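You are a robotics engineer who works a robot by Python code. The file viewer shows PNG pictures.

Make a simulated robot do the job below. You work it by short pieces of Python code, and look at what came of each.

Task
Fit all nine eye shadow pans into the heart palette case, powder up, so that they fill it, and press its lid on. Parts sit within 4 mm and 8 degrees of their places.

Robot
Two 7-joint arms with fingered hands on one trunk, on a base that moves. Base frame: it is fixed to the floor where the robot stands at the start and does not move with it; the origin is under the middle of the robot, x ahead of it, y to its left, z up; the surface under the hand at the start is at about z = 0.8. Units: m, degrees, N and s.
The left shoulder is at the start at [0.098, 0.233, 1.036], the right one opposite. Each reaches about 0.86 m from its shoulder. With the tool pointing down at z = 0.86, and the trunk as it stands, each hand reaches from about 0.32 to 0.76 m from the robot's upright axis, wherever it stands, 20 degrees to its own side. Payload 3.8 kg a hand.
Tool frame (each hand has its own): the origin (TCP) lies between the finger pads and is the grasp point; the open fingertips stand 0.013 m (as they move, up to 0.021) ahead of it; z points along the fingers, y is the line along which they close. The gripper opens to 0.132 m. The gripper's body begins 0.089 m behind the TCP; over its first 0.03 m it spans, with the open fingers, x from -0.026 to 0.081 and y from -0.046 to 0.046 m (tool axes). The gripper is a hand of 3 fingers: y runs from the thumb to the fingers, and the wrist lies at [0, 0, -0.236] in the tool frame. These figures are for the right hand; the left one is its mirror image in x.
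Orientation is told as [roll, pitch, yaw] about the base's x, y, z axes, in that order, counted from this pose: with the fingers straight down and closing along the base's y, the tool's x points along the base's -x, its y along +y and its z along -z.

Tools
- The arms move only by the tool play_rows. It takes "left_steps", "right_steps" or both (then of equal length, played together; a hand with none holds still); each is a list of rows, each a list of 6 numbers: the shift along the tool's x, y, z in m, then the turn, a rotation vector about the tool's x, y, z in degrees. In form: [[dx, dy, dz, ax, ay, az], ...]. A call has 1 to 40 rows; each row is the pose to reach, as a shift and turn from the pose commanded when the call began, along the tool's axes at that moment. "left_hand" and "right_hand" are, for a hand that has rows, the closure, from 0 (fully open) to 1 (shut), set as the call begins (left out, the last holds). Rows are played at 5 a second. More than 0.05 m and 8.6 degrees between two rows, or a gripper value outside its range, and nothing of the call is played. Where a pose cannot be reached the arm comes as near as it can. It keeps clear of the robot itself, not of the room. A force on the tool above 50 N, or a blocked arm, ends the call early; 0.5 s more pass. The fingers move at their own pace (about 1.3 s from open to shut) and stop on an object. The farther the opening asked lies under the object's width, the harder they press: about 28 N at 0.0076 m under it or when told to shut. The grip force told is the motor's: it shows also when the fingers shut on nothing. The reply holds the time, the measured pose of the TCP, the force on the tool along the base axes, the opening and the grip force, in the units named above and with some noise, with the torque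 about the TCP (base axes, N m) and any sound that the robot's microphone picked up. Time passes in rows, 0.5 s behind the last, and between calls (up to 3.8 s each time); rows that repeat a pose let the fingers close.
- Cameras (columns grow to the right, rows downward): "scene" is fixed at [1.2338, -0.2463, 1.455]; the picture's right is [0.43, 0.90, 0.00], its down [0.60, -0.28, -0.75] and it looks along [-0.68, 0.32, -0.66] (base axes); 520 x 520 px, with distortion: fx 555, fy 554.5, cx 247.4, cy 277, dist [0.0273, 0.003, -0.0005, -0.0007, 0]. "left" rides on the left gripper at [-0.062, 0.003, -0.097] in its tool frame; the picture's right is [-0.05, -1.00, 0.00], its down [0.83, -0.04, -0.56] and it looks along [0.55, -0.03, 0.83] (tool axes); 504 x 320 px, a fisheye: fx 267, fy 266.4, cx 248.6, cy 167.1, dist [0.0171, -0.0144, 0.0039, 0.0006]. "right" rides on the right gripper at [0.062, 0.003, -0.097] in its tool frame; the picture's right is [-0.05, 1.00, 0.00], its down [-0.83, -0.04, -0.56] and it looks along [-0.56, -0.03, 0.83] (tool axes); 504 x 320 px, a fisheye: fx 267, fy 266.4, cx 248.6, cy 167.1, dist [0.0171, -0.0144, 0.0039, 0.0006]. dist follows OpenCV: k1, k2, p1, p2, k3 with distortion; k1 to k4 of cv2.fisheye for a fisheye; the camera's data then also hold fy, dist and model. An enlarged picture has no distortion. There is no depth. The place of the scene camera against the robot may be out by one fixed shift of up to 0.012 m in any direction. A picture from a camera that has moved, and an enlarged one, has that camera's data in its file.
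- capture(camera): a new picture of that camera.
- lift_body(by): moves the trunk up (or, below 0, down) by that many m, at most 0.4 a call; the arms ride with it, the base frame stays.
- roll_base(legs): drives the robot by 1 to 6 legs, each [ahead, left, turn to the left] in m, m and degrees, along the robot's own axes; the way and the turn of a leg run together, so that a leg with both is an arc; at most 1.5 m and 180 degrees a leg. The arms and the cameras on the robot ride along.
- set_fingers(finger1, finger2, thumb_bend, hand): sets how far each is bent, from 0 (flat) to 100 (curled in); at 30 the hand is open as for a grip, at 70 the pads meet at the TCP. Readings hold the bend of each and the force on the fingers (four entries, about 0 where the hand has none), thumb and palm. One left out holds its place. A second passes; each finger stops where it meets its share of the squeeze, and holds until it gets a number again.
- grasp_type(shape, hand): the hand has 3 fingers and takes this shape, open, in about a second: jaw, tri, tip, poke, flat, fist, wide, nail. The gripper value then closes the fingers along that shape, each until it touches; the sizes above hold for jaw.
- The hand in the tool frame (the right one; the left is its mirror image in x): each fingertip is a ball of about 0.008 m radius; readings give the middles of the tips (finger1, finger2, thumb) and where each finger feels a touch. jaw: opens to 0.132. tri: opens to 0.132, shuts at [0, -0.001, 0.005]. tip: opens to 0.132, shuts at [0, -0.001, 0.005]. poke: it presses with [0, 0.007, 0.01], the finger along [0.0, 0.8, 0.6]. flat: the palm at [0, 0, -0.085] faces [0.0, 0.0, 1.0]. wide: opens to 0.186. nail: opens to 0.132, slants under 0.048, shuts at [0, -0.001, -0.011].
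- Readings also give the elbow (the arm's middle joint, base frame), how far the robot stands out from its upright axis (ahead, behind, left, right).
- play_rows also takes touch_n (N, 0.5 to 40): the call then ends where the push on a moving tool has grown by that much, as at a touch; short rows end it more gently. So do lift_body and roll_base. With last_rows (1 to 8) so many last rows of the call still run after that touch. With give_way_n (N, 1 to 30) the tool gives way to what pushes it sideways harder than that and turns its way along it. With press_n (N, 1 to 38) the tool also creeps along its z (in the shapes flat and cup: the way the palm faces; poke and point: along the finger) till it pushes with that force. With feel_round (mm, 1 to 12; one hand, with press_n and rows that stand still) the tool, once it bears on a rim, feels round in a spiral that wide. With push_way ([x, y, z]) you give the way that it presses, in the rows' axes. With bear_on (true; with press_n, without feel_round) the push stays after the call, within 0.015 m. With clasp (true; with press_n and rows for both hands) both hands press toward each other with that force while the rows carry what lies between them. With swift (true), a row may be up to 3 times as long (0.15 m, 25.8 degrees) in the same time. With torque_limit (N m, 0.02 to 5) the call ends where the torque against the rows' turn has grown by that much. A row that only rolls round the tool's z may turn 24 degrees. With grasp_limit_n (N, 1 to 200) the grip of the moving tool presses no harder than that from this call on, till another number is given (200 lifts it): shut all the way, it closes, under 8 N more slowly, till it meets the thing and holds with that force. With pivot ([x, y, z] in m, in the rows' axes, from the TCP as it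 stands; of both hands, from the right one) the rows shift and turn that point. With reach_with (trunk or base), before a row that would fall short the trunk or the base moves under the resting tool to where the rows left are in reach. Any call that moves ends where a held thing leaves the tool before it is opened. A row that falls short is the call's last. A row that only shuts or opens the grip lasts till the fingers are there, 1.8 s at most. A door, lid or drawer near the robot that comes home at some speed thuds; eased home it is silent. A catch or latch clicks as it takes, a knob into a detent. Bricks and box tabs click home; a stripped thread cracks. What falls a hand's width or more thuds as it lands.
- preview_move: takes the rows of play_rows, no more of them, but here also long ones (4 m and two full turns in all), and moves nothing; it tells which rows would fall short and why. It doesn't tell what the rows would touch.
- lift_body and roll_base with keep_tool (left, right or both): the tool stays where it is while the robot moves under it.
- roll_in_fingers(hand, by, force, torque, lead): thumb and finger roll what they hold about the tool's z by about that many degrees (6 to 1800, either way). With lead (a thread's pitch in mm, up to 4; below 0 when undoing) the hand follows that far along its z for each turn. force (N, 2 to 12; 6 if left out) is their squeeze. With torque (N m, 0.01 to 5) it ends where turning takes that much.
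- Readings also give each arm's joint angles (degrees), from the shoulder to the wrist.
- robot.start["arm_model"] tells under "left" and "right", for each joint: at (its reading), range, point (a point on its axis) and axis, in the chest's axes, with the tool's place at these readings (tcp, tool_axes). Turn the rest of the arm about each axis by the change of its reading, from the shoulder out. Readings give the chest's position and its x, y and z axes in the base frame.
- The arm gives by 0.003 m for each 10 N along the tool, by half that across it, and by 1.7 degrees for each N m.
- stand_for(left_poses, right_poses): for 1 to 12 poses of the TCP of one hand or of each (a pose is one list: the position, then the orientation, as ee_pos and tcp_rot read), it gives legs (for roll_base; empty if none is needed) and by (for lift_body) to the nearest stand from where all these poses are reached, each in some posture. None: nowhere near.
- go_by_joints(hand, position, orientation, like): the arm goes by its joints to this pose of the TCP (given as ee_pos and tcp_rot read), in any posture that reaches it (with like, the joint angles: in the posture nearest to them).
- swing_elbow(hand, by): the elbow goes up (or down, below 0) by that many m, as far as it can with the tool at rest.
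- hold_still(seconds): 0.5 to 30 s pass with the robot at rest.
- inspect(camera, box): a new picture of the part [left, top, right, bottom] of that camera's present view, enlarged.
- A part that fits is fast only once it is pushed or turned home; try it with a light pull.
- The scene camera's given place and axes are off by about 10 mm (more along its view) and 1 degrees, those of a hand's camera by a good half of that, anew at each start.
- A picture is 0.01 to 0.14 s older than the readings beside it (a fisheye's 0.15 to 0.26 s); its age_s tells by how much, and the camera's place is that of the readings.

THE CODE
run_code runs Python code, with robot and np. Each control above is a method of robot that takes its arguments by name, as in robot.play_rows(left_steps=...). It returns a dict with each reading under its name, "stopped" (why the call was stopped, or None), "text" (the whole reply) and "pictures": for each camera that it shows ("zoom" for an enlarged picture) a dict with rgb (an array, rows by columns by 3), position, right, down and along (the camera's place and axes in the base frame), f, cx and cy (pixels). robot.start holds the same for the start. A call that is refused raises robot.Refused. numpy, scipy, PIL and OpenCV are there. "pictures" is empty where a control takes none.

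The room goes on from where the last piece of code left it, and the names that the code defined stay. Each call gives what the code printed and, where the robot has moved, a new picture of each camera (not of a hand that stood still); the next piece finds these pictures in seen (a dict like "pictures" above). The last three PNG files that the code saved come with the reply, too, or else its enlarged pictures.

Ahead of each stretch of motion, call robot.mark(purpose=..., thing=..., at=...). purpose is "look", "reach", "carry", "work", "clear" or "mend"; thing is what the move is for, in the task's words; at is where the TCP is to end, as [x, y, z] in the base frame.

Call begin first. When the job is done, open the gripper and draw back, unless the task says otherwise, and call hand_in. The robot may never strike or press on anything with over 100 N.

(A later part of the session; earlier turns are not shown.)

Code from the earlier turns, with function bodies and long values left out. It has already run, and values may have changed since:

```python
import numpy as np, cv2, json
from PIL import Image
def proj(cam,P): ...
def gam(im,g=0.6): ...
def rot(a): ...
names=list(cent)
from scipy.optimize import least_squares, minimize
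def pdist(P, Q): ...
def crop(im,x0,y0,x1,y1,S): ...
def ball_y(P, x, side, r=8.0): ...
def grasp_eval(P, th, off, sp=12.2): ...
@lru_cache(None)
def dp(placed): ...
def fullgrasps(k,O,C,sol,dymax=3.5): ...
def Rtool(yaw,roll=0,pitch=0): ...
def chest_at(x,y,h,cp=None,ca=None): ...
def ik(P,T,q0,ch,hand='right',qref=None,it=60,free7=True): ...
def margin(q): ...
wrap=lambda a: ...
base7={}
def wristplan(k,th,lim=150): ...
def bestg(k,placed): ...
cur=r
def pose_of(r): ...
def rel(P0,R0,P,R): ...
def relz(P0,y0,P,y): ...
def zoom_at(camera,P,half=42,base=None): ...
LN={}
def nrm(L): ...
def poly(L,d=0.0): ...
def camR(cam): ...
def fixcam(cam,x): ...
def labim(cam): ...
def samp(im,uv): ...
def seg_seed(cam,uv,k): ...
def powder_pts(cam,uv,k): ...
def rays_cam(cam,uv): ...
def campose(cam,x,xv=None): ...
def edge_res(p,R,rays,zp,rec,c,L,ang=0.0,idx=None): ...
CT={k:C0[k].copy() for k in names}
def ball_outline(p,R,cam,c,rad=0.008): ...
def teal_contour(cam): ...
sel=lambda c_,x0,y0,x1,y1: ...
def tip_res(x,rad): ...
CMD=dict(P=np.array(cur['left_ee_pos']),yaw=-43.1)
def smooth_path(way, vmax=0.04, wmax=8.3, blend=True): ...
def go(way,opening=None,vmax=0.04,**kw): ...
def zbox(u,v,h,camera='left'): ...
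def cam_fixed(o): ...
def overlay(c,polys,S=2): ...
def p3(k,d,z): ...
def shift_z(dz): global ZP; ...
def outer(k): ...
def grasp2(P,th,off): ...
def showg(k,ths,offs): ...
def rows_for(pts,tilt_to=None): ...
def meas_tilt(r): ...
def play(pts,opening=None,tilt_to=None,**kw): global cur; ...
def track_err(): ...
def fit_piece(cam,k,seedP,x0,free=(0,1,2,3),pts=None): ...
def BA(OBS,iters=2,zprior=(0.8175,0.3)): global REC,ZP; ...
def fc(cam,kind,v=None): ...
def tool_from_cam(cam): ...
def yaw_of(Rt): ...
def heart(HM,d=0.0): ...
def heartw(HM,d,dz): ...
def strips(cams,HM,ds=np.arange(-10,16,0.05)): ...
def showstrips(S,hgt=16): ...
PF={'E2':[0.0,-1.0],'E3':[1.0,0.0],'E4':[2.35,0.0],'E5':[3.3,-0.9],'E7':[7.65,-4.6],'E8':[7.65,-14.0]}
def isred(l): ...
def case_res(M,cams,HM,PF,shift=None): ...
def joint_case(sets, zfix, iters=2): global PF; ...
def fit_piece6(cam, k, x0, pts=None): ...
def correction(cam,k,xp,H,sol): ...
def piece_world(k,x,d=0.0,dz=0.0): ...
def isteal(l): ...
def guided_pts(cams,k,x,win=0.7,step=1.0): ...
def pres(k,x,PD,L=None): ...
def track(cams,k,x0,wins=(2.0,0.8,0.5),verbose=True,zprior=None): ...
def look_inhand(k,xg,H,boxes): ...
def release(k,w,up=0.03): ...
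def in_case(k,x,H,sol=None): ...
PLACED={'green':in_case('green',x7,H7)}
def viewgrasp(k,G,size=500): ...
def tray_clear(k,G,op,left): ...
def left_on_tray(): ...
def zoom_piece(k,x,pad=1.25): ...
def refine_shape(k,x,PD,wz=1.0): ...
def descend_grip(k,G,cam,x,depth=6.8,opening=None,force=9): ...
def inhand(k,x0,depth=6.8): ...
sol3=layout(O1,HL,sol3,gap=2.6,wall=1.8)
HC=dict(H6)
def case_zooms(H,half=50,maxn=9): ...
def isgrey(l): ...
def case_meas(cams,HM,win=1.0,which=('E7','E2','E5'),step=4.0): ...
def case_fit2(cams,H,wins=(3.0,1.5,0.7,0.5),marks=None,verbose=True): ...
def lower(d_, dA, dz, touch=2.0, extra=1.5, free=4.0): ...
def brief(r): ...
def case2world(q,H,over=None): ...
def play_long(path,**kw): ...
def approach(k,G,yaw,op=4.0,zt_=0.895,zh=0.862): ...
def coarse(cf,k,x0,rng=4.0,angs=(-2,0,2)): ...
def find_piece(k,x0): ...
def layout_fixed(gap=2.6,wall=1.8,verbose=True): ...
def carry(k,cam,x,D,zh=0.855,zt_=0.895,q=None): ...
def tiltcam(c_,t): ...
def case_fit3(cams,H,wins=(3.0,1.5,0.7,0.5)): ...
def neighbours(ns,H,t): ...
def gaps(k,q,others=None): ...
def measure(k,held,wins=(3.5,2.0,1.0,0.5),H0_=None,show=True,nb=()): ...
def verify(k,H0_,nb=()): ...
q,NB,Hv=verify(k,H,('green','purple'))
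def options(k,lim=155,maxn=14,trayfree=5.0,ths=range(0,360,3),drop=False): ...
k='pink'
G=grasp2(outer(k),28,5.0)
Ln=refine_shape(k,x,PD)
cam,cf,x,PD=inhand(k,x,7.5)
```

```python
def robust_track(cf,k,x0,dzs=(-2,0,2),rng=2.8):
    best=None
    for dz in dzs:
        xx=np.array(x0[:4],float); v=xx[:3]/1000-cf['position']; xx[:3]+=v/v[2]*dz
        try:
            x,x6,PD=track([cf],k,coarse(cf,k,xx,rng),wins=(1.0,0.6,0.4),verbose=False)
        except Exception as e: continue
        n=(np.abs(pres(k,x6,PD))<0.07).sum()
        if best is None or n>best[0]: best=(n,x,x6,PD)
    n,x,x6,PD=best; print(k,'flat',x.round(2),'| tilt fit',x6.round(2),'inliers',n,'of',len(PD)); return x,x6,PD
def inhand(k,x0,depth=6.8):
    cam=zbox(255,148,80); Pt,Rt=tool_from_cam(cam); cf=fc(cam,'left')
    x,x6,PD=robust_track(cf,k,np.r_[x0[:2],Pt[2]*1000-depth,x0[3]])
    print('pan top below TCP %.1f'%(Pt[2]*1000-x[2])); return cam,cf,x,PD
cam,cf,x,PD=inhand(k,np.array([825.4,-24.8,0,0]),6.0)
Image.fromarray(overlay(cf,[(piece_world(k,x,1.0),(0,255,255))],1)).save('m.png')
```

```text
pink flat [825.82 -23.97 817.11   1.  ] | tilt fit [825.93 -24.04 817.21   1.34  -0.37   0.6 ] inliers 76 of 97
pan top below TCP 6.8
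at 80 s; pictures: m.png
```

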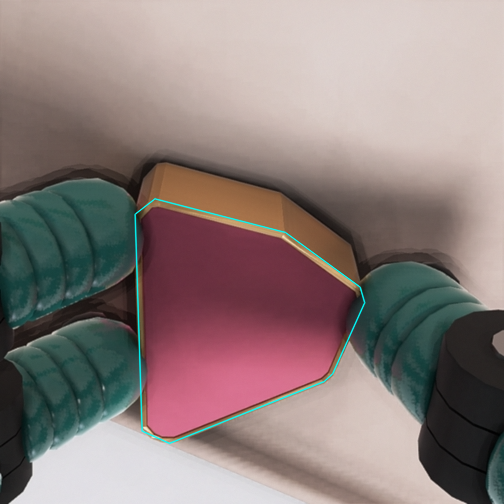

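```python
act=dict(PLACED); PLACED['cream']=sol3['cream'].copy(); layout_fixed(wall=2.1); PLACED.update(act); gaps(k,sol3[k])
def measure(k,held,wins=(3.5,2.0,1.0,0.5),H0_=None,show=False,nb=()):
    Pt0,Rt0,x0=held
    cam=zbox(255,148,85); Pt,Rt=tool_from_cam(cam); dy=wrap(yaw_of(Rt)-yaw_of(Rt0))
    H=dict(HC if H0_ is None else H0_); hv=case_zooms(H); H,t=case_fit3(hv,H,wins)
    xg=np.r_[(Rt@Rt0.T@(x0[:3]/1000-Pt0)+Pt)*1000,x0[3]+dy]
    xu,_,_=track([fc(cam,'left')],k,xg,wins=(1.0,0.6,0.4),verbose=False); print('moved in the hand',(xu-xg).round(2))
    x,x6,PD=track([tiltcam(fc(cam,'left'),t)],k,xu,wins=(0.8,0.4))
    q=in_case(k,x,H); gaps(k,q); NB=neighbours(nb,H,t)
    W_=tiltcam(fc(zbox(252,150,110 if show else 150),'left'),t); polys=[(heartw(H,*PF['E2']),(0,255,255)),(piece_world(k,x,1.0),(255,255,0))]
    for n,q in PLACED.items(): polys.append((piece_world(n,case2world(q,H),1.0),(0,255,0)))
    Image.fromarray(overlay(dict(W_,rgb=gam(W_['rgb'],0.75)),polys,2 if show else 1)).save('m.png')
    return cam,x,H,NB,(Pt,Rt,xu)
held=carry(k,cam,x,61)
cam,x,H,NB,held=measure(k,held,nb=('purple','cream'),show=True); correction(cam,k,x,H,sol3); print(CMD,held[0])
```

```text
{'black-red': 1.17, 'black-brown': 1.03, 'black-blue': 1.08, 'black-green': 1.08, 'brown-red': 1.1, 'brown-orange': 1.2, 'brown-pink': 1.36, 'blue-brown': 1.59, 'blue-orange': 1.2, 'cream-red': 1.09, 'cream-pink': 1.39, 'green-red': 3.12, 'pink-red': 1.26, 'pink-purple': 1.31} {'red': 19.25, 'black': 0.38, 'brown': 0.49, 'orange': 0.63, 'blue': 0.6, 'pink': 0.28}
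   gaps {'purple': 1.31, 'cream': 0.78}
17 rows
t 83.2 pos [0.8275, 0.2405, 0.8541] rot [0.2, 0.1, -0.4] F [-0.3, 0.4, -0.4] open 0.0281 grip 7.5 ff [3.7, 3.5, 0.0, 0.0, 7.0, 0.0] q [105.9, 116.9, -84.8, 85.9, -72.2, 83.4, -54.3] stop: None
case [769.99 223.23   0.62 816.97  -0.04  -0.08] sd [0.16 0.29 0.08 0.21 0.12 0.07] n 68 med 0.013 segs [0, 1, 2, 3, 4, 6, 7, 8, 10, 11, 12, 13]
moved in the hand [0.16 0.39 0.31 0.14]
pink flat [823.8  245.22 848.74  62.55] 0.025 | tilt fit [823.86 245.23 848.73  63.02  -0.9   -0.13] 0.015 n 92
pink in case [61.94 54.05 21.41] error: turn -0.09 [ 0.18 -0.97] top over rim 31.77 wall gap 0.18
   gaps {'purple': 2.25, 'cream': 1.35}
   purple vs noted: turn -2.16 [0.37 0.01] over 8.00 good pts 5 edges 2
   cream vs noted: turn -0.03 [ 0.86 -0.05] over 8.00 good pts 62 edges 5
shift [-0.18  0.97] turn 0.09 pan top over rim 31.8
{'P': array([0.8285731 , 0.24180945, 0.855     ]), 'yaw': -0.29173053462386633, 'tilt': array([0., 0.])} [0.82707846 0.24076666 0.85535236]
at 83 s; pictures: scene, left, m.png
```

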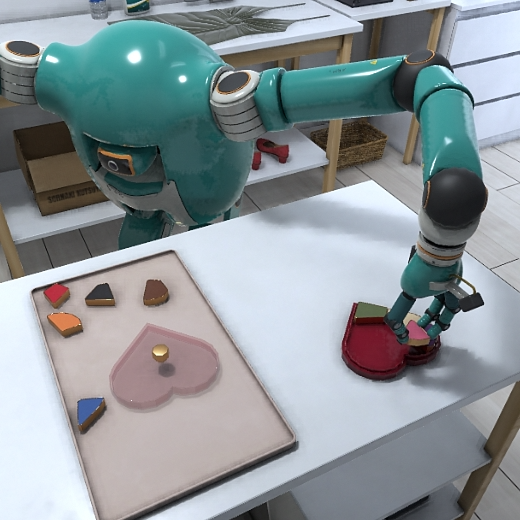

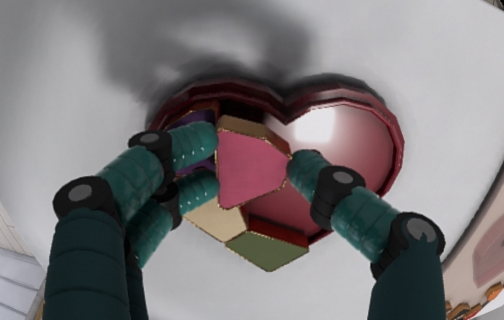

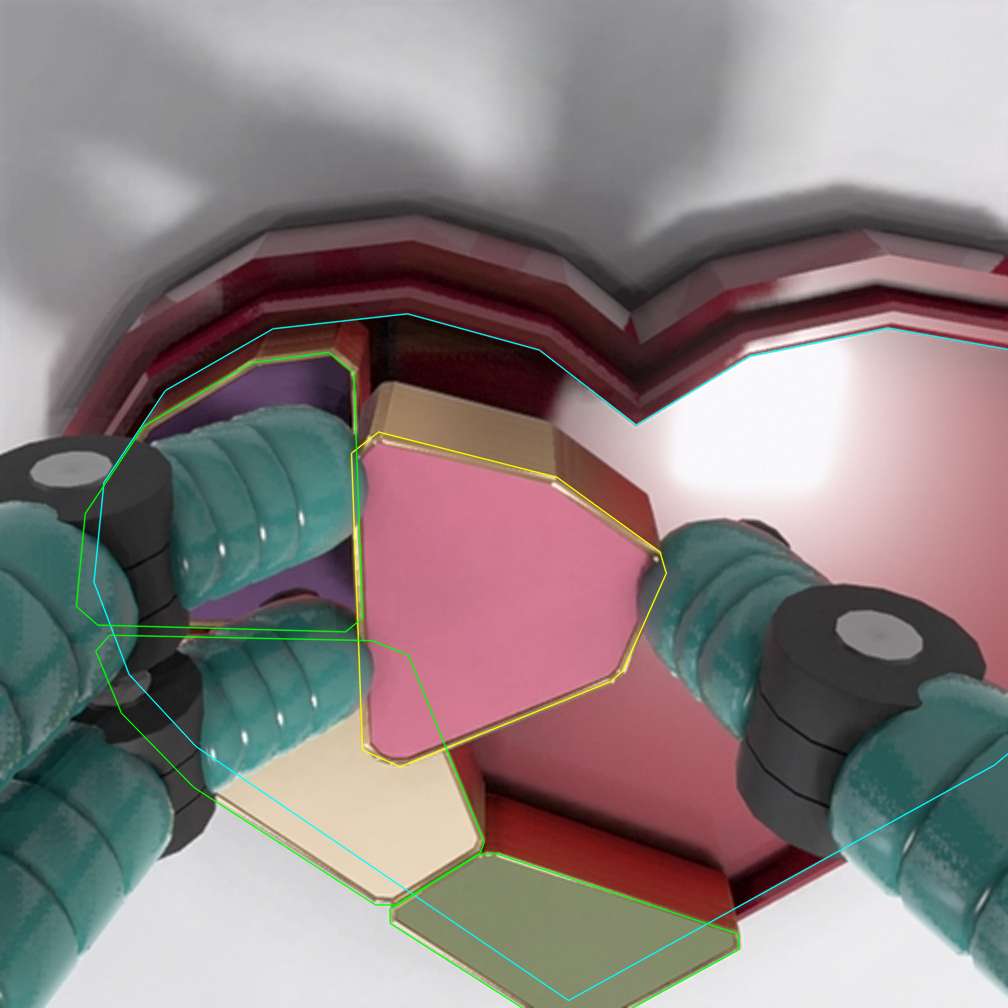

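```python
sol3['pink'][1]-=0.15
d_,dA,hgt=correction(cam,k,x,H,sol3)
lower(d_,dA,hgt-19.5,extra=0.0)
cam,x,H,NB,held=measure(k,held,wins=(2.5,1.5,0.7,0.5),H0_=H,show=True); correction(cam,k,x,H,sol3); print(CMD,held[0])
```

```text
shift [-0.33  0.97] turn 0.09 pan top over rim 31.8
t 85.7 pos [0.829, 0.2418, 0.8422] rot [0.2, 0.1, -0.4] F [0.5, -0.1, 0.1] open 0.0281 grip 8.1 ff [3.8, 3.6, 0.0, 0.0, 7.5, 0.2] q [104.5, 116.6, -86.0, 85.8, -71.7, 80.9, -54.9] stop: None
went down 11.9 of 12.3 ['left_touch: [[-0.012, 0.0172, 0.0044], [0.0103, 0.016, 0.0054], [-0.0009, -0.0163, 0.0036]]']
case [770.15 222.53   0.7  818.16   0.02   0.07] sd [0.11 0.25 0.06 0.24 0.12 0.06] n 65 med 0.023 segs [0, 2, 3, 4, 6, 7, 8, 9, 10, 11, 12, 13]
moved in the hand [ 0.02 -0.11  0.08  0.15]
pink flat [825.   246.95 836.79  62.78] 0.028 | tilt fit [824.96 246.98 836.65  63.14  -0.81   0.07] 0.016 n 90
pink in case [62.08 55.14 23.74] error: turn 0.05 [1.41 1.37] top over rim 18.63 wall gap -1.16
   gaps {'purple': -0.06, 'cream': 1.33}
shift [-1.4  -1.39] turn -0.05 pan top over rim 18.6
{'P': array([0.82824423, 0.24277694, 0.84272821]), 'yaw': -0.2051052625825207, 'tilt': array([0., 0.])} [0.82841135 0.2425249  0.84306776]
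at 86 s; pictures: scene, left, m.png
```

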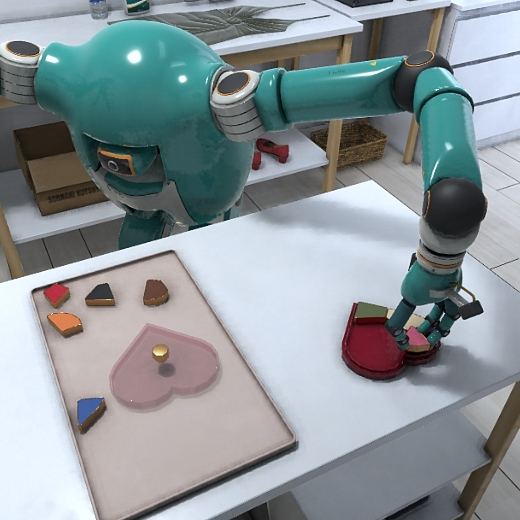

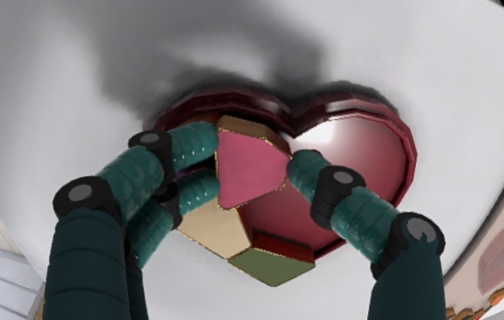

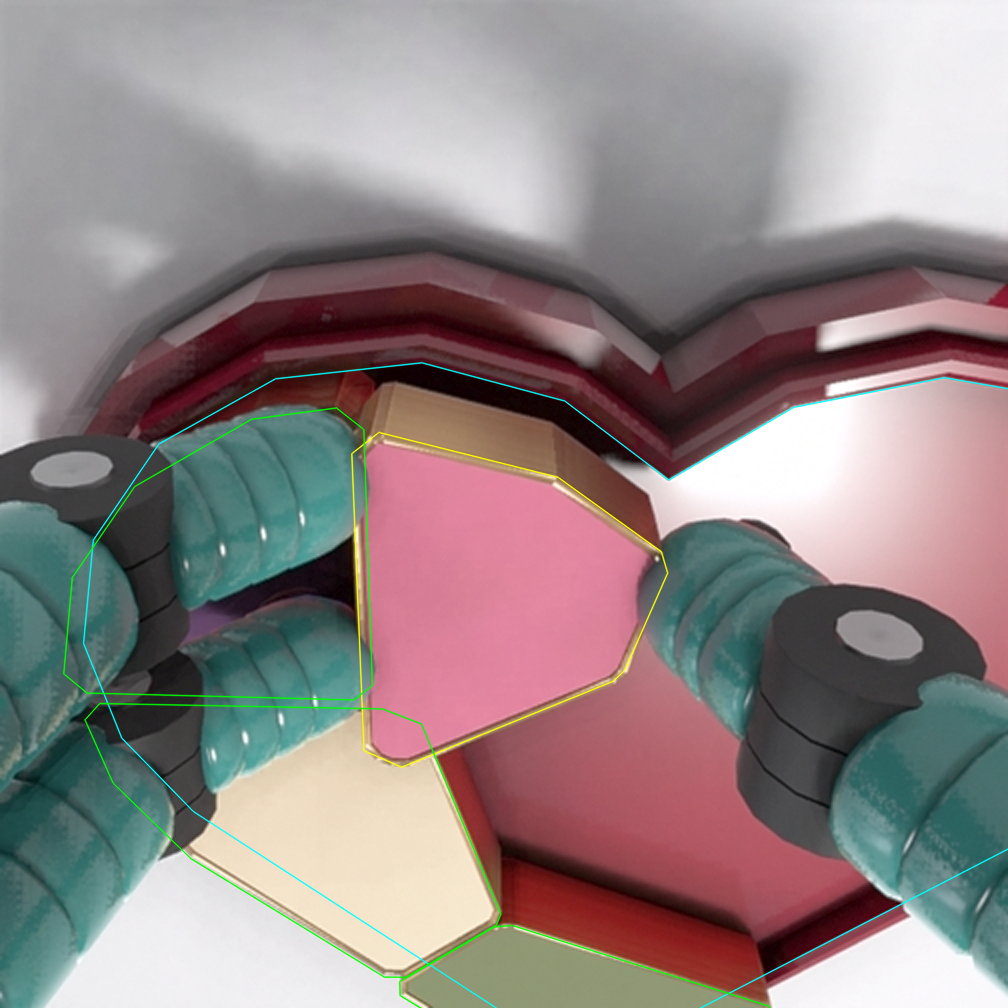

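```python
def trim(d_,dA,dz,limit=None,touch=1.5,n=3):
    p=CMD['P'].copy(); y0=CMD['yaw']; tilt=CMD['tilt'].copy(); Pm=np.array(cur['left_ee_pos'])
    path=[np.r_[p[:2]+d_,p[2]-min(0.3,dz)/1000,y0+dA]]; z=min(0.3,dz)
    while z<dz-1e-6:
        z=min(dz,z+0.8); path.append(np.r_[p[:2]+d_,p[2]-z/1000,y0+dA])
    path+=[path[-1]]*n
    kw={} if limit is None else dict(grasp_limit_n=limit,opening=0.0)
    r=play(path,touch_n=touch,**kw)
    if r['stopped']:
        went=Pm[2]-r['left_ee_pos'][2]; CMD['P']=np.r_[p[:2]+d_,p[2]-went]; CMD['yaw']=y0+dA; CMD['tilt']=tilt
    print([l for l in r['text'].split('\n') if 'left_touch' in l or 'left_mean' in l]); return r
trim(np.array([-0.0014,-0.0010]),0.0,1.6,limit=3.5,touch=2.0)
cam,x,H,NB,held=measure(k,held,wins=(2.5,1.5,0.7,0.5),H0_=H,show=True); correction(cam,k,x,H,sol3); print(CMD,held[0])
```

```text
t 87.2 pos [0.8277, 0.2435, 0.8408] rot [0.2, 0.1, -0.4] F [-0.7, 0.4, 0.7] open 0.0279 grip 3.8 ff [3.1, 1.9, 0.0, 0.0, 4.4, 0.0] q [104.3, 116.9, -86.0, 86.4, -71.7, 80.7, -54.6] stop: stopped in row 4 (left hand): the force on the tool changed by as much as was asked; the c
['left_touch: [[-0.0114, 0.0174, 0.0072], [0.0109, 0.0163, 0.0048], [-0.0017, -0.0155, 0.0046]]']
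case [770.85 223.15   0.69 816.75   0.05   0.16] sd [0.11 0.28 0.07 0.24 0.13 0.06] n 57 med 0.018 segs [0, 2, 3, 4, 5, 6, 7, 8, 9, 10, 11, 12, 13]
moved in the hand [ 0.   -0.3  -0.26  0.38]
pink flat [824.4  247.19 834.    63.2 ] 0.018 | tilt fit [824.41 247.17 834.06  62.99   0.52  -0.03] 0.015 n 94
pink in case [62.51 53.83 23.4 ] error: turn 0.48 [0.1  1.02] top over rim 17.25 wall gap 0.23
   gaps {'purple': 0.17, 'cream': 0.33}
shift [-0.13 -1.05] turn -0.48 pan top over rim 17.2
{'P': array([0.82684423, 0.24177694, 0.84132821]), 'yaw': -0.2051052625825207, 'tilt': array([0., 0.])} [0.82792782 0.24300152 0.84039109]
at 87 s; pictures: scene, m.png
```

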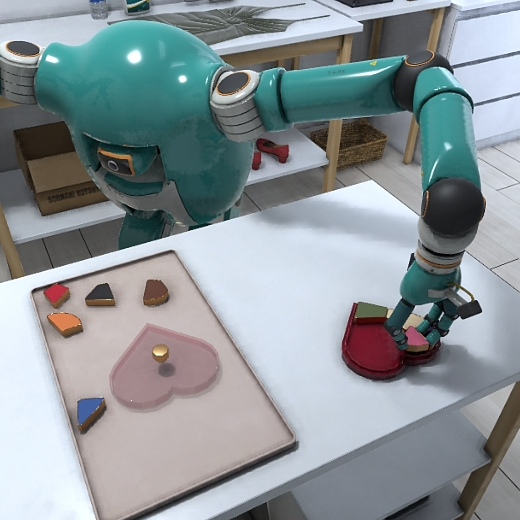

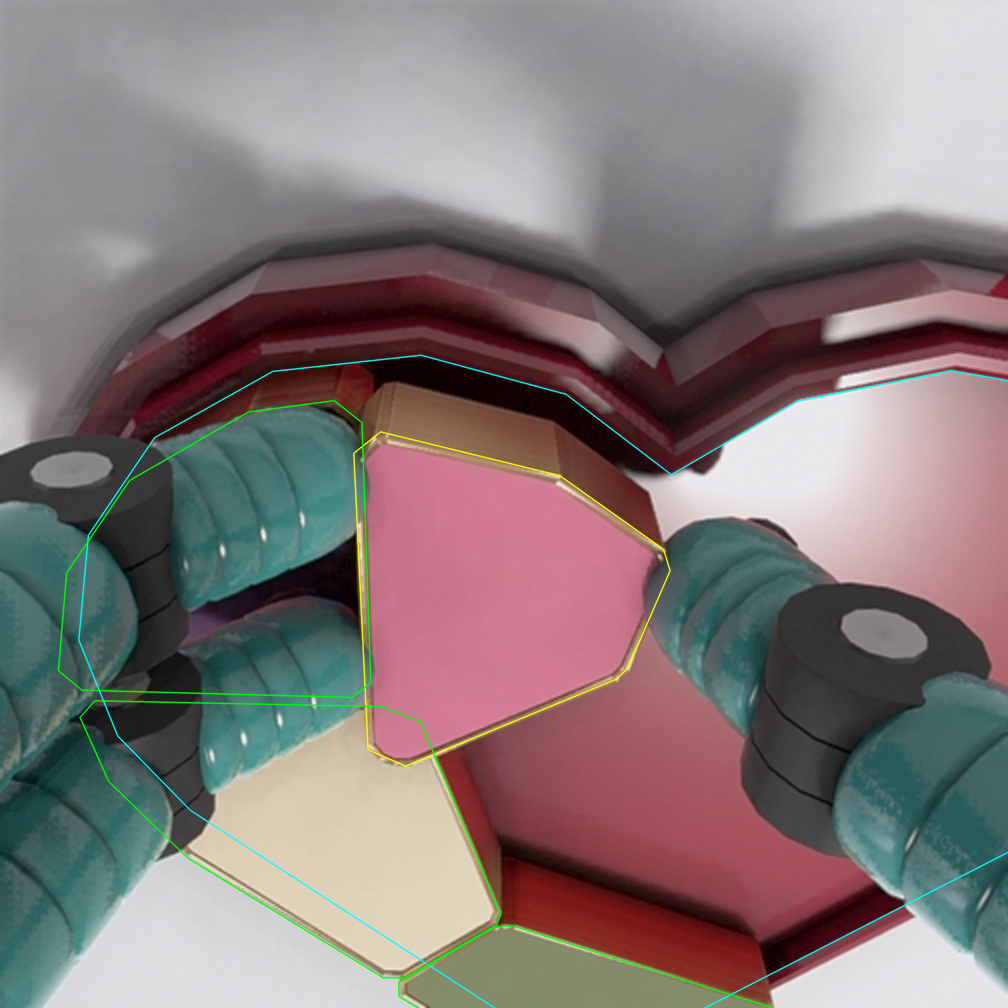

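```python
def release(k,w,up=0.03,rise=0.0004,side=(0,0)):
    p=CMD['P'].copy(); yw=CMD['yaw']; p1=p+[side[0],side[1],rise]
    robot.mark(purpose='clear',thing=k+' eye shadow pan',at=[float(v) for v in p+[0,0,up]])
    path=[np.r_[p1,yw]]*3+smooth_path([(p1,yw),(p1+[0,0,up],yw)],vmax=0.012)
    return play(path,opening=w)
release(k,0.037,rise=0.0007)
q,NB,Hv=verify(k,H,('green','purple','cream'))
```

```text
t 89.8 pos [0.8262, 0.2408, 0.8719] rot [0.2, 0.0, -0.4] F [0.0, 0.0, 0.0] open 0.0372 grip 0.1 ff [0.1, 0.0, 0.0, 0.1, 0.0, 0.0] q [105.6, 117.3, -81.9, 85.2, -72.3, 86.2, -54.5] stop: None
case [770.72 224.39   0.58 819.13   0.01   0.18] sd [0.21 0.29 0.06 0.21 0.11 0.09] n 76 med 0.02 segs [0, 2, 3, 4, 6, 7, 8, 9, 10, 11, 12, 13, 14]
pink flat [824.36 248.91 825.47  65.37] 0.019 | tilt fit [827.06 248.57 830.66  64.19  -3.19  -8.55] 0.007 n 80
pink in case [64.79 53.89 23.98] error: turn 2.76 [0.16 1.6 ] top over rim 6.34 wall gap 0.35
   gaps {'purple': -1.09, 'cream': 0.29}
   green vs noted: turn 0.00 [ 0.14 -0.24] over 7.66 good pts 147 edges 7
   purple vs noted: turn 1.04 [ 0.09 -0.04] over 8.70 good pts 63 edges 6
   cream vs noted: turn -0.03 [ 0.05 -0.05] over 7.43 good pts 112 edges 8
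at 90 s; pictures: scene, left, m.png
```

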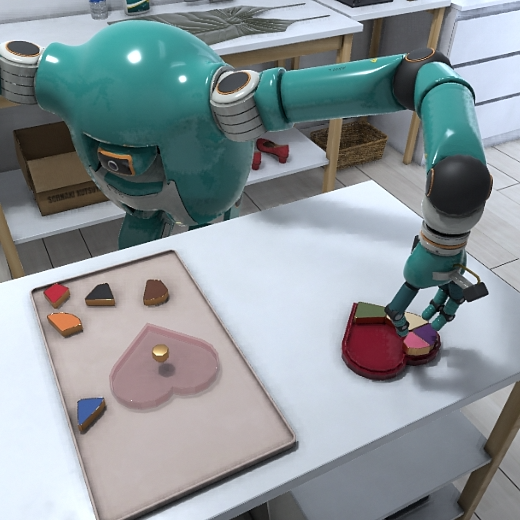

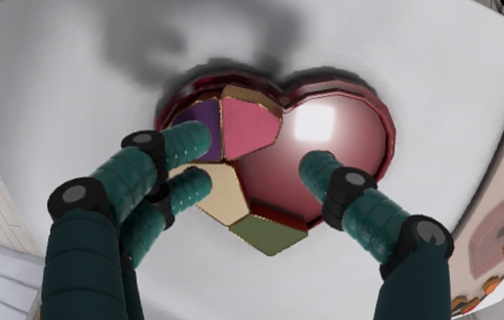

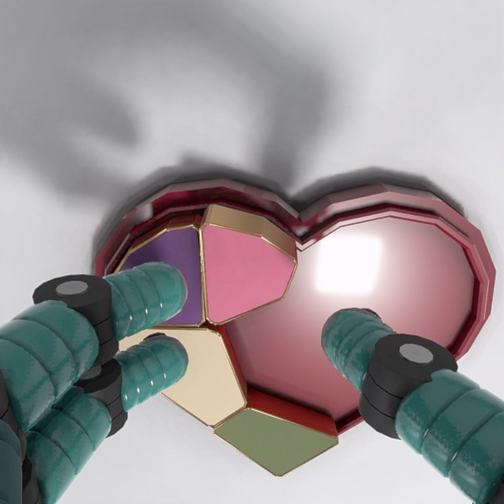

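```python
def track6(cfs,k,x0,wins=(1.0,0.6,0.4)):
    x=np.array(x0,float)
    for w in wins:
        PD=guided_pts(cfs,k,x,w); xi=x.copy()
        so=least_squares(lambda v:np.r_[pres(k,v,PD),(v-xi)*0.005],x,loss='soft_l1',f_scale=0.08); x=so.x
    print(k,x.round(2),'med',np.median(np.abs(so.fun)).round(3),len(PD)); return x
Hv,t=case_fit3(case_zooms(Hv),Hv,(1.0,0.5))
cf=tiltcam(fc(zbox(250,120,46),'left'),t)
x6=track6([cf],k,[827.06,248.57,830.66,64.19,-3.19,-8.55])
print('in case',rot(Hv['a']).T@(x6[:2]-[Hv['x'],Hv['y']]),x6[2]-Hv['zr'],'vertex heights over rim',(piece_world(k,x6,1.0)[:,2]*1000-Hv['zr']).round(1))
sz=zbox(418,348,26,'scene')
Image.fromarray(np.hstack([overlay(dict(cf,rgb=gam(cf['rgb'],0.7)),[(piece_world(k,x6,1.0),(0,255,255)),(piece_world(k,x6,1.0,-12.5),(255,255,0)),(heartw(Hv,*PF['E3']),(0,255,0))],2)[:1000,:1000],cv2.resize(gam(sz['rgb'],0.7),(1000,1000),interpolation=cv2.INTER_CUBIC)])).save('m.png')
```

```text
case [770.56 224.81  -0.47 819.54  -0.04   0.04] sd [0.74 0.5  0.08 0.4  0.18 0.31] n 58 med 0.076 segs [2, 3, 4, 6, 7, 8, 9, 10, 11, 12, 13, 14]
pink [827.41 248.46 830.59  64.17  -3.37  -8.85] med 0.008 112
in case [56.65716103 24.12061459] 11.054103139337144 vertex heights over rim [ 7.  10.6 11.  13.1 13.5 14.  13.5 13.   7.1]
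at 90 s; pictures: m.png
```

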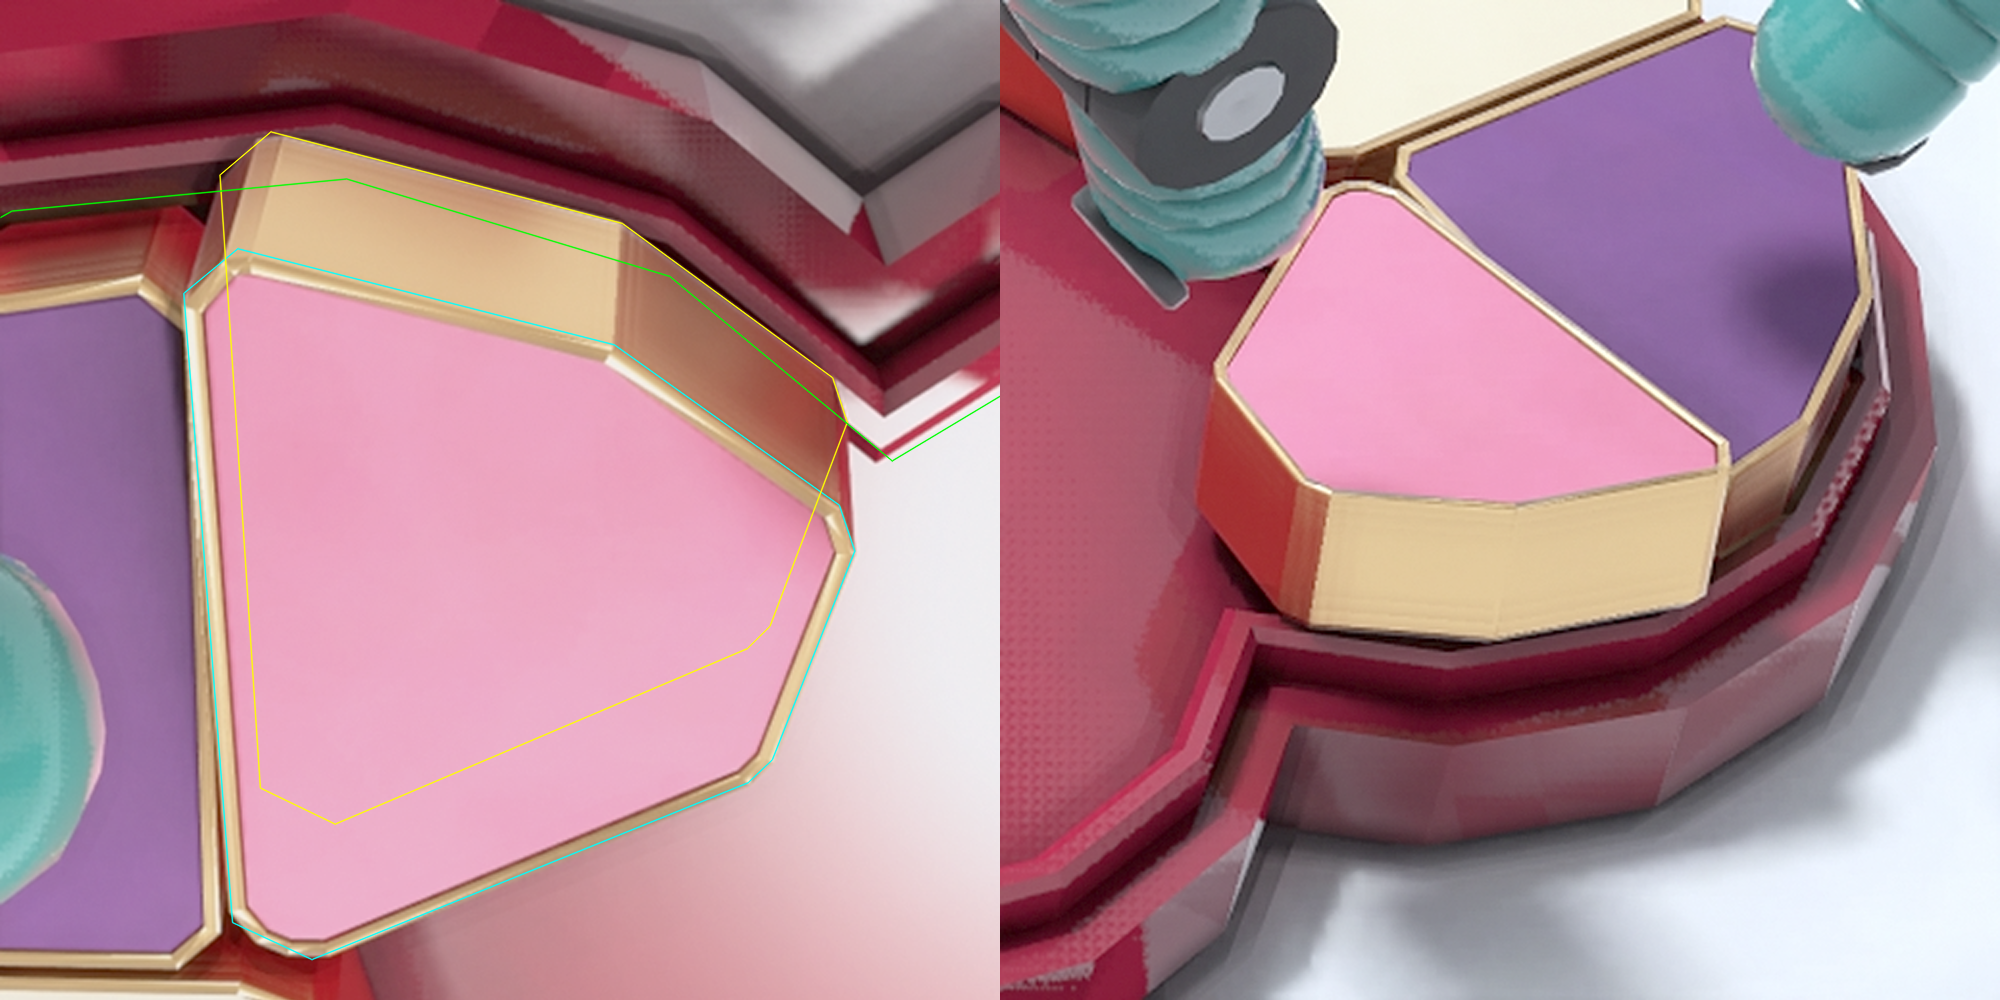

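```python
Hv,t=case_fit3(case_zooms(HC),dict(HC,zr=819.0),(4.0,2.5,1.5,0.7,0.5))
cf=tiltcam(fc(zbox(250,120,46),'left'),t); x6=track6([cf],k,x6)
top=piece_world(k,x6,1.0); mid=piece_world(k,x6,1.0,-7); tgt_=piece_world(k,case2world(sol3[k],Hv),1.0)
print((mid*1000).round(1)); print((tgt_*1000).round(1)); print(cur['left_fingertips'])
yb=x6[1]-1.5
def xmax_at(P,y):
    P=P*1000; best=-1e9
    for a,b in zip(P,np.roll(P,-1,0)):
        if (a[1]-y)*(b[1]-y)<0: best=max(best,a[0]+(y-a[1])/(b[1]-a[1])*(b[0]-a[0]))
    return best
print(xmax_at(mid,yb),xmax_at(tgt_,yb),xmax_at(piece_world(k,x6,1.0,-12),yb))
p1=np.array([xmax_at(mid,yb)+13.5,yb+27.6,833.5])/1000
robot.mark(purpose='mend',thing='pink eye shadow pan',at=[float(p1[0]-0.009),float(p1[1]),float(p1[2])])
path=smooth_path([(CMD['P'],CMD['yaw']),(p1+[0,0,0.028],0),(p1,0)],vmax=0.014)
play(path+[path[-1]]*3)
Hm,t=case_fit3(case_zooms(HC),HC,(4.0,2.5,1.5,0.7,0.5))
cam=zbox(290,180,60); cf=tiltcam(fc(cam,'left'),t)
xg=x6.copy(); xg[:3]+=[Hm[a]-Hv[a] for a in('x','y','zr')]; xm=track6([cf],k,xg)
Pt,Rt=tool_from_cam(cam); thumb=(Pt+Rt@np.array(cur['left_fingertips'][2]))*1000; print('thumb',thumb.round(1),'TCP',Pt)
print('face now',xmax_at(piece_world(k,xm,1.0,-7),thumb[1]),'face at target',xmax_at(piece_world(k,case2world(sol3[k],Hm),1.0),thumb[1]))
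Image.fromarray(overlay(dict(cf,rgb=gam(cf['rgb'],0.7)),[(piece_world(k,xm,1.0),(0,255,255))],2)).save('m.png')
```

```text
case [770.73 224.46   0.58 819.11   0.03   0.18] sd [0.23 0.29 0.06 0.21 0.11 0.09] n 74 med 0.015 segs [0, 2, 3, 4, 6, 7, 8, 9, 10, 11, 12, 13, 14]
pink [827.12 248.62 830.74  64.16  -3.29  -8.72] med 0.009 112
[[804.7 254.8 819.8]
 [819.1 231.4 823.4]
 [820.7 230.2 823.7]
 [833.7 227.6 825.9]
 [836.3 228.7 826.2]
 [844.2 240.3 826.7]
 [847.9 258.1 826.3]
 [845.5 260.7 825.8]
 [807.  259.3 819.9]]
[[800.6 254.7 827.1]
 [814.7 230.8 827.1]
 [816.3 229.6 827.1]
 [829.4 226.5 827.1]
 [832.  227.5 827.1]
 [840.2 238.9 827.1]
 [844.4 256.6 827.1]
 [842.  259.3 827.1]
 [803.1 259.1 827.1]]
[[-0.0123, 0.026, 0.0055], [0.0125, 0.0259, 0.0047], [-0.0001, -0.0281, 0.0038]]
845.598102994438 842.147807550422 846.4157137673121
t 92.1 pos [0.8607, 0.275, 0.832] rot [0.2, 0.1, -0.4] F [0.5, 0.4, -0.2] open 0.0372 grip 0.0 ff [0.1, 0.0, 0.0, 0.1, 0.0, 0.0] q [100.5, 114.0, -86.1, 74.9, -69.1, 80.0, -64.1] stop: None
case [770.33 224.23   0.71 818.24   0.05   0.11] sd [0.21 0.25 0.23 0.19 0.15 0.07] n 42 med 0.024 segs [0, 3, 4, 5, 6, 7, 12, 13, 15]
pink [826.6  248.56 829.6   64.22  -3.07  -8.98] med 0.009 69
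thumb [859.1 249.  830.5] TCP [0.85925605 0.27712243 0.83426789]
face now 845.4982558429945 face at target 842.1639971198247
at 92 s; pictures: scene, left, m.png
```

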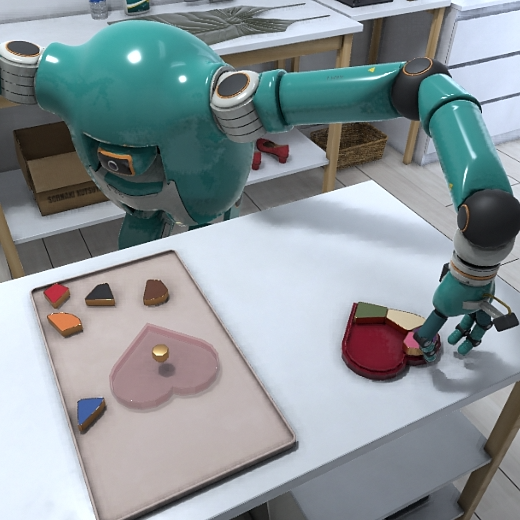

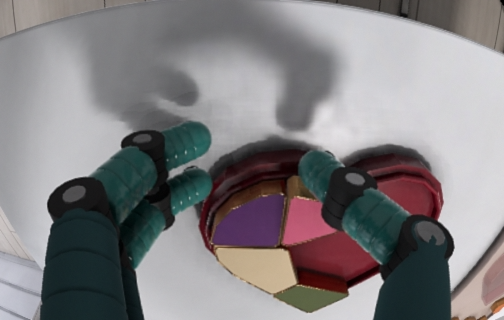

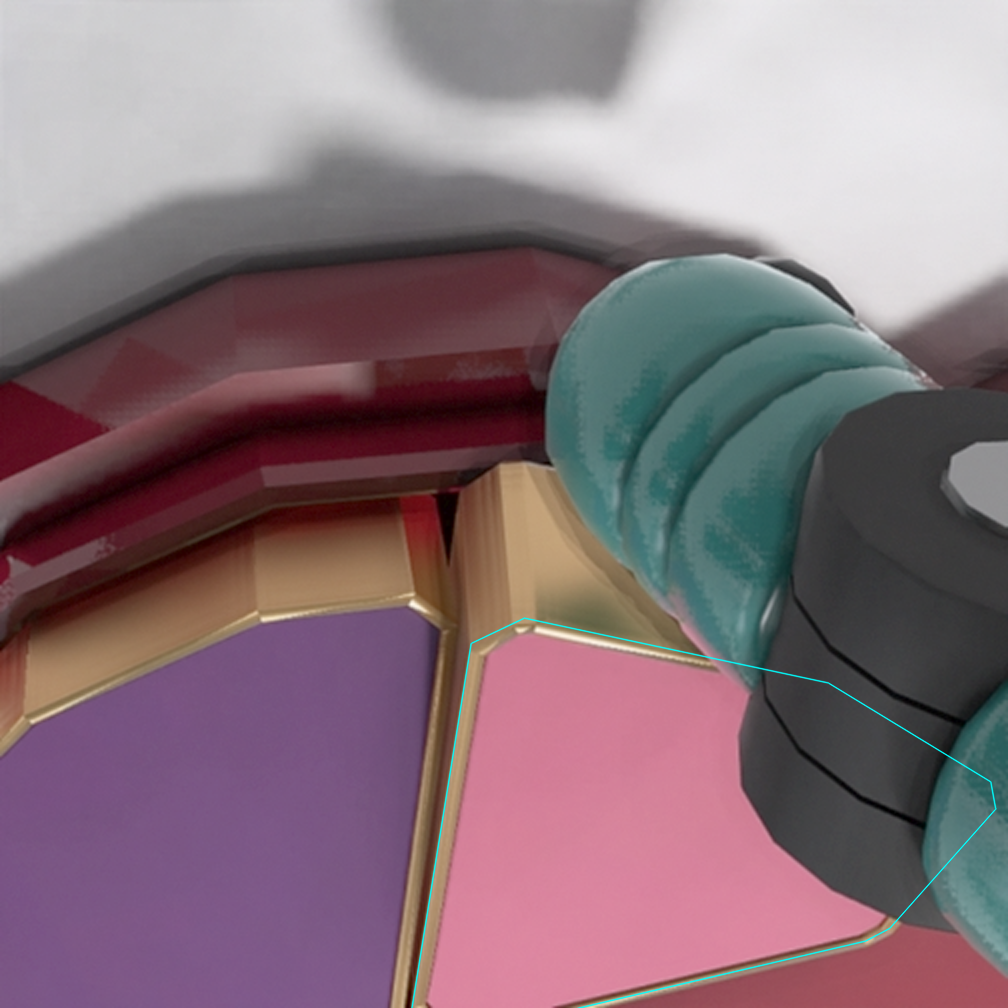

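```python
p=CMD['P'].copy()
path=[np.r_[p+[-d/1000,0,-0.001],0] for d in (2,4,5.2,6.4,7.5,8.5,9.5)]
play(path+[path[-1]]*3,touch_n=3.0)
Hm,t=case_fit3(case_zooms(HC),HC,(4.0,2.5,1.5,0.7,0.5))
cam=zbox(290,170,60); cf=tiltcam(fc(cam,'left'),t)
Pt,Rt=tool_from_cam(cam); print('thumb',((Pt+Rt@np.array(cur['left_fingertips'][2]))*1000).round(1))
sz=zbox(418,348,26,'scene')
Image.fromarray(np.hstack([gam(cf['rgb'],0.7),gam(sz['rgb'][:504,:504],0.7)])).save('m.png')
```

```text
t 94.3 pos [0.8512, 0.2757, 0.8322] rot [0.1, 0.0, -0.3] F [-0.4, -0.3, 2.2] open 0.0369 grip 0.1 ff [0.1, 0.0, 0.0, 0.1, 2.0, 0.0] q [100.1, 115.5, -86.0, 77.9, -69.1, 79.2, -62.8] stop: None
case [770.2  222.73   0.73 818.32   0.09   0.01] sd [0.11 0.16 0.1  0.14 0.08 0.04] n 67 med 0.014 segs [0, 3, 4, 6, 7, 8, 11, 12, 13, 15, 16]
thumb [850.  247.1 830.3]
at 94 s; pictures: scene, left, m.png
```

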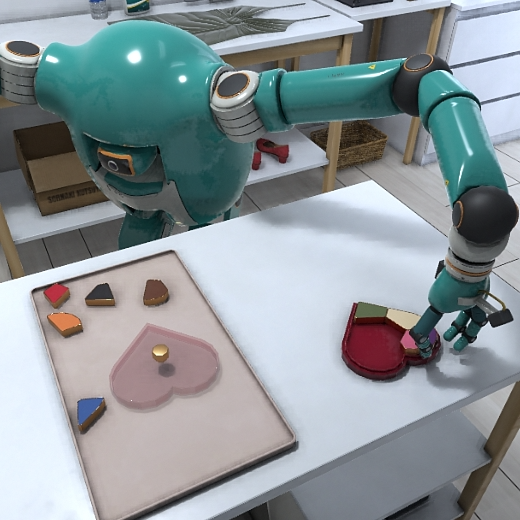

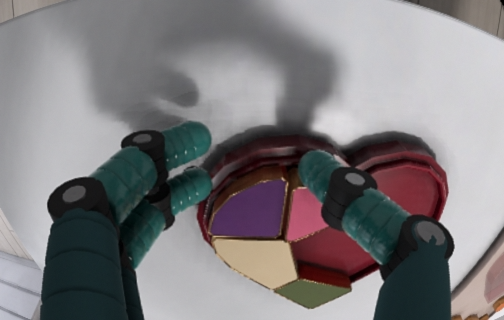

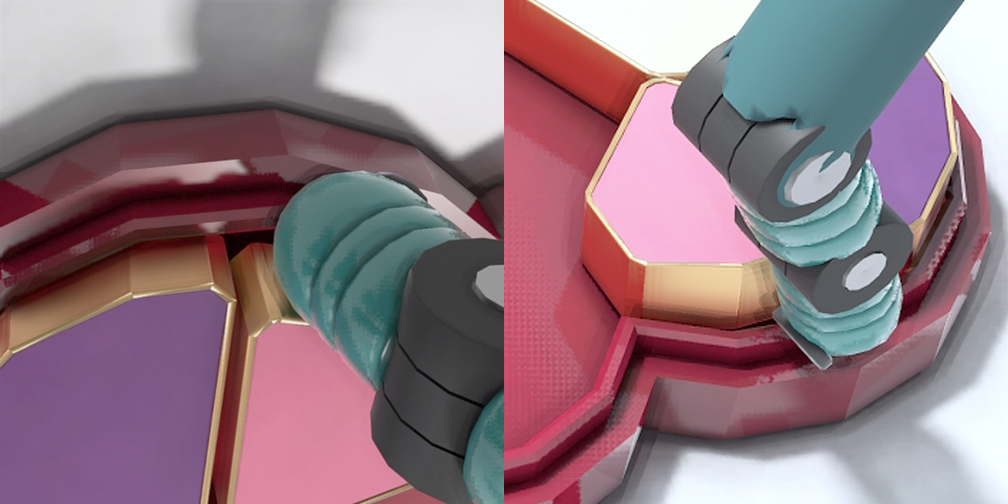

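```python
cam=zbox(318,208,48); cf=tiltcam(fc(cam,'left'),t)
for tl,dz in ((0,0),(-4,1.5),(-8,3)):
    xg=np.r_[case2world(sol3[k],Hm),0,tl]; xg[2]+=dz
    xg[:4]=coarse(cf,k,xg[:4],3.2,(-3,0,3))
    try:
        xm=track6([cf],k,xg); print('   in case',rot(Hm['a']).T@(xm[:2]-[Hm['x'],Hm['y']]),'heights',(piece_world(k,xm,1.0)[:,2]*1000-Hm['zr']).round(1))
    except Exception as e: print(e)
neighbours(('purple','cream'),Hm,t)
Image.fromarray(overlay(dict(cf,rgb=gam(cf['rgb'],0.7)),[(piece_world(k,xm,1.0),(0,255,255)),(piece_world(k,case2world(sol3[k],Hm),1.0),(255,255,0))],2)).save('m.png')
```

```text
pink [822.76 245.36 827.56  65.06   2.71  -3.73] med 0.008 59
   in case [52.84076504 21.96452046] heights [ 8.   7.9  7.9  8.7  8.9  9.9 11.  11.   8.3]
pink [845.79 251.95 851.84  69.06   8.34 -15.94] med 0.006 52
   in case [75.94940846 28.26195504] heights [27.5 28.9 29.2 32.7 33.5 37.2 40.4 40.  28.7]
pink [821.07 250.25 835.57  68.66  -4.37 -11.39] med 0.008 6
   in case [51.21676961 26.87793042] heights [12.1 17.  17.5 20.2 20.6 21.1 20.2 19.4 12.1]
   purple vs noted: turn 0.36 [0.4  0.17] over 8.38 good pts 124 edges 9
   cream vs noted: turn -0.36 [-0.84  0.35] over 7.46 good pts 141 edges 8
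at 94 s; pictures: m.png
```

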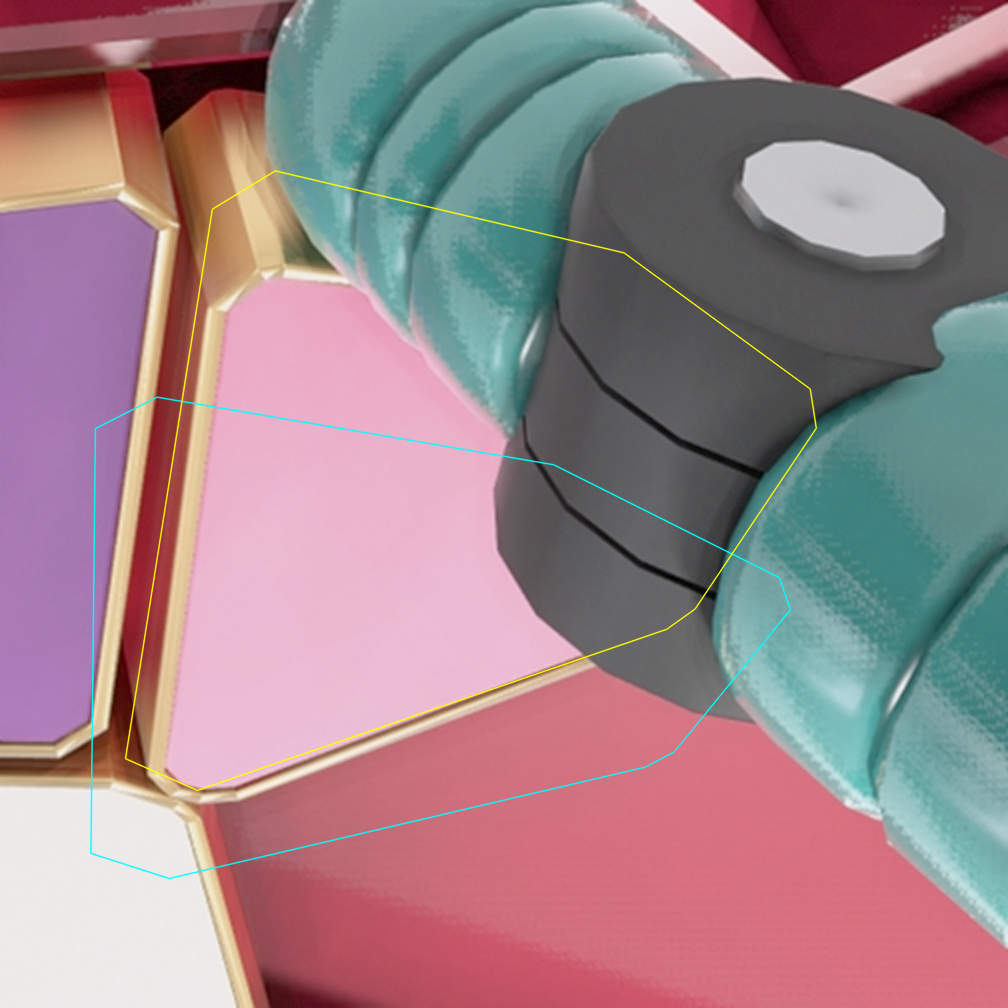

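```python
p=CMD['P'].copy()
robot.mark(purpose='clear',thing='pink eye shadow pan',at=[float(p[0]),float(p[1]-0.01),0.875])
path=[np.r_[p+[0.001,0,0.0012],0],np.r_[p+[0.003,0,0.002],0]]+smooth_path([(p+[0.003,0,0.002],0),(p+[0.006,0,0.02],0),(p+[-0.004,-0.012,0.045],0)],vmax=0.014)
play(path)
def verify(k,H0_,nb=()):
    H,t=case_fit3(case_zooms(H0_),H0_,(4.0,2.5,1.5,0.7,0.5))
    xg=case2world(sol3[k],H); cf=tiltcam(fc(zoom_piece(k,xg,1.2),'left'),t)
    x,x6,PD=robust_track(cf,k,xg); q=in_case(k,x,H); gaps(k,q)
    print('   corner heights',(piece_world(k,x6,1.0)[:,2]*1000-H['zr']).round(1))
    NB=neighbours(nb,H,t)
    c=proj(fc(robot.capture(camera='left')['pictures']['left'],'left'),xg[:3]/1000)[0]
    W_=zbox(c[0],c[1],90); sz=zbox(391,340,55,'scene')
    Image.fromarray(np.hstack([gam(W_['rgb'],0.75),gam(sz['rgb'][:504,:504],0.75)])).save('m.png')
    return q,NB,H
q,NB,Hv=verify(k,dict(HC,zr=819.0),('green','purple','cream'))
```

```text
t 96.4 pos [0.8465, 0.263, 0.8761] rot [0.2, 0.0, -0.4] F [0.3, 1.0, -1.5] open 0.0374 grip 0.1 ff [0.0, 0.0, 0.0, 0.0, 0.1, 0.0] q [102.4, 116.0, -79.6, 78.2, -71.5, 87.2, -60.3] stop: None
case [771.38 222.     0.65 818.69   0.04   0.04] sd [0.27 0.29 0.07 0.32 0.12 0.1 ] n 73 med 0.016 segs [0, 1, 2, 3, 4, 6, 7, 8, 9, 10, 11, 12, 14]
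pink flat [824.5  245.41 826.97  66.06] | tilt fit [824.41 245.39 826.8   66.04   0.11   0.18] inliers 94 of 98
pink in case [65.41 53.38 22.8 ] error: turn 3.38 [-0.34  0.42] top over rim 8.28 wall gap 0.87
   gaps {'purple': -0.12, 'cream': 0.4}
   corner heights [8.2 8.1 8.1 8.1 8.  8.  8.1 8.1 8.2]
   green vs noted: turn 0.05 [ 0.05 -0.18] over 7.69 good pts 146 edges 7
   purple vs noted: turn 0.55 [0.3  0.15] over 8.69 good pts 109 edges 8
   cream vs noted: turn -0.38 [-0.77  0.44] over 7.56 good pts 144 edges 8
at 96 s; pictures: scene, left, m.png
```

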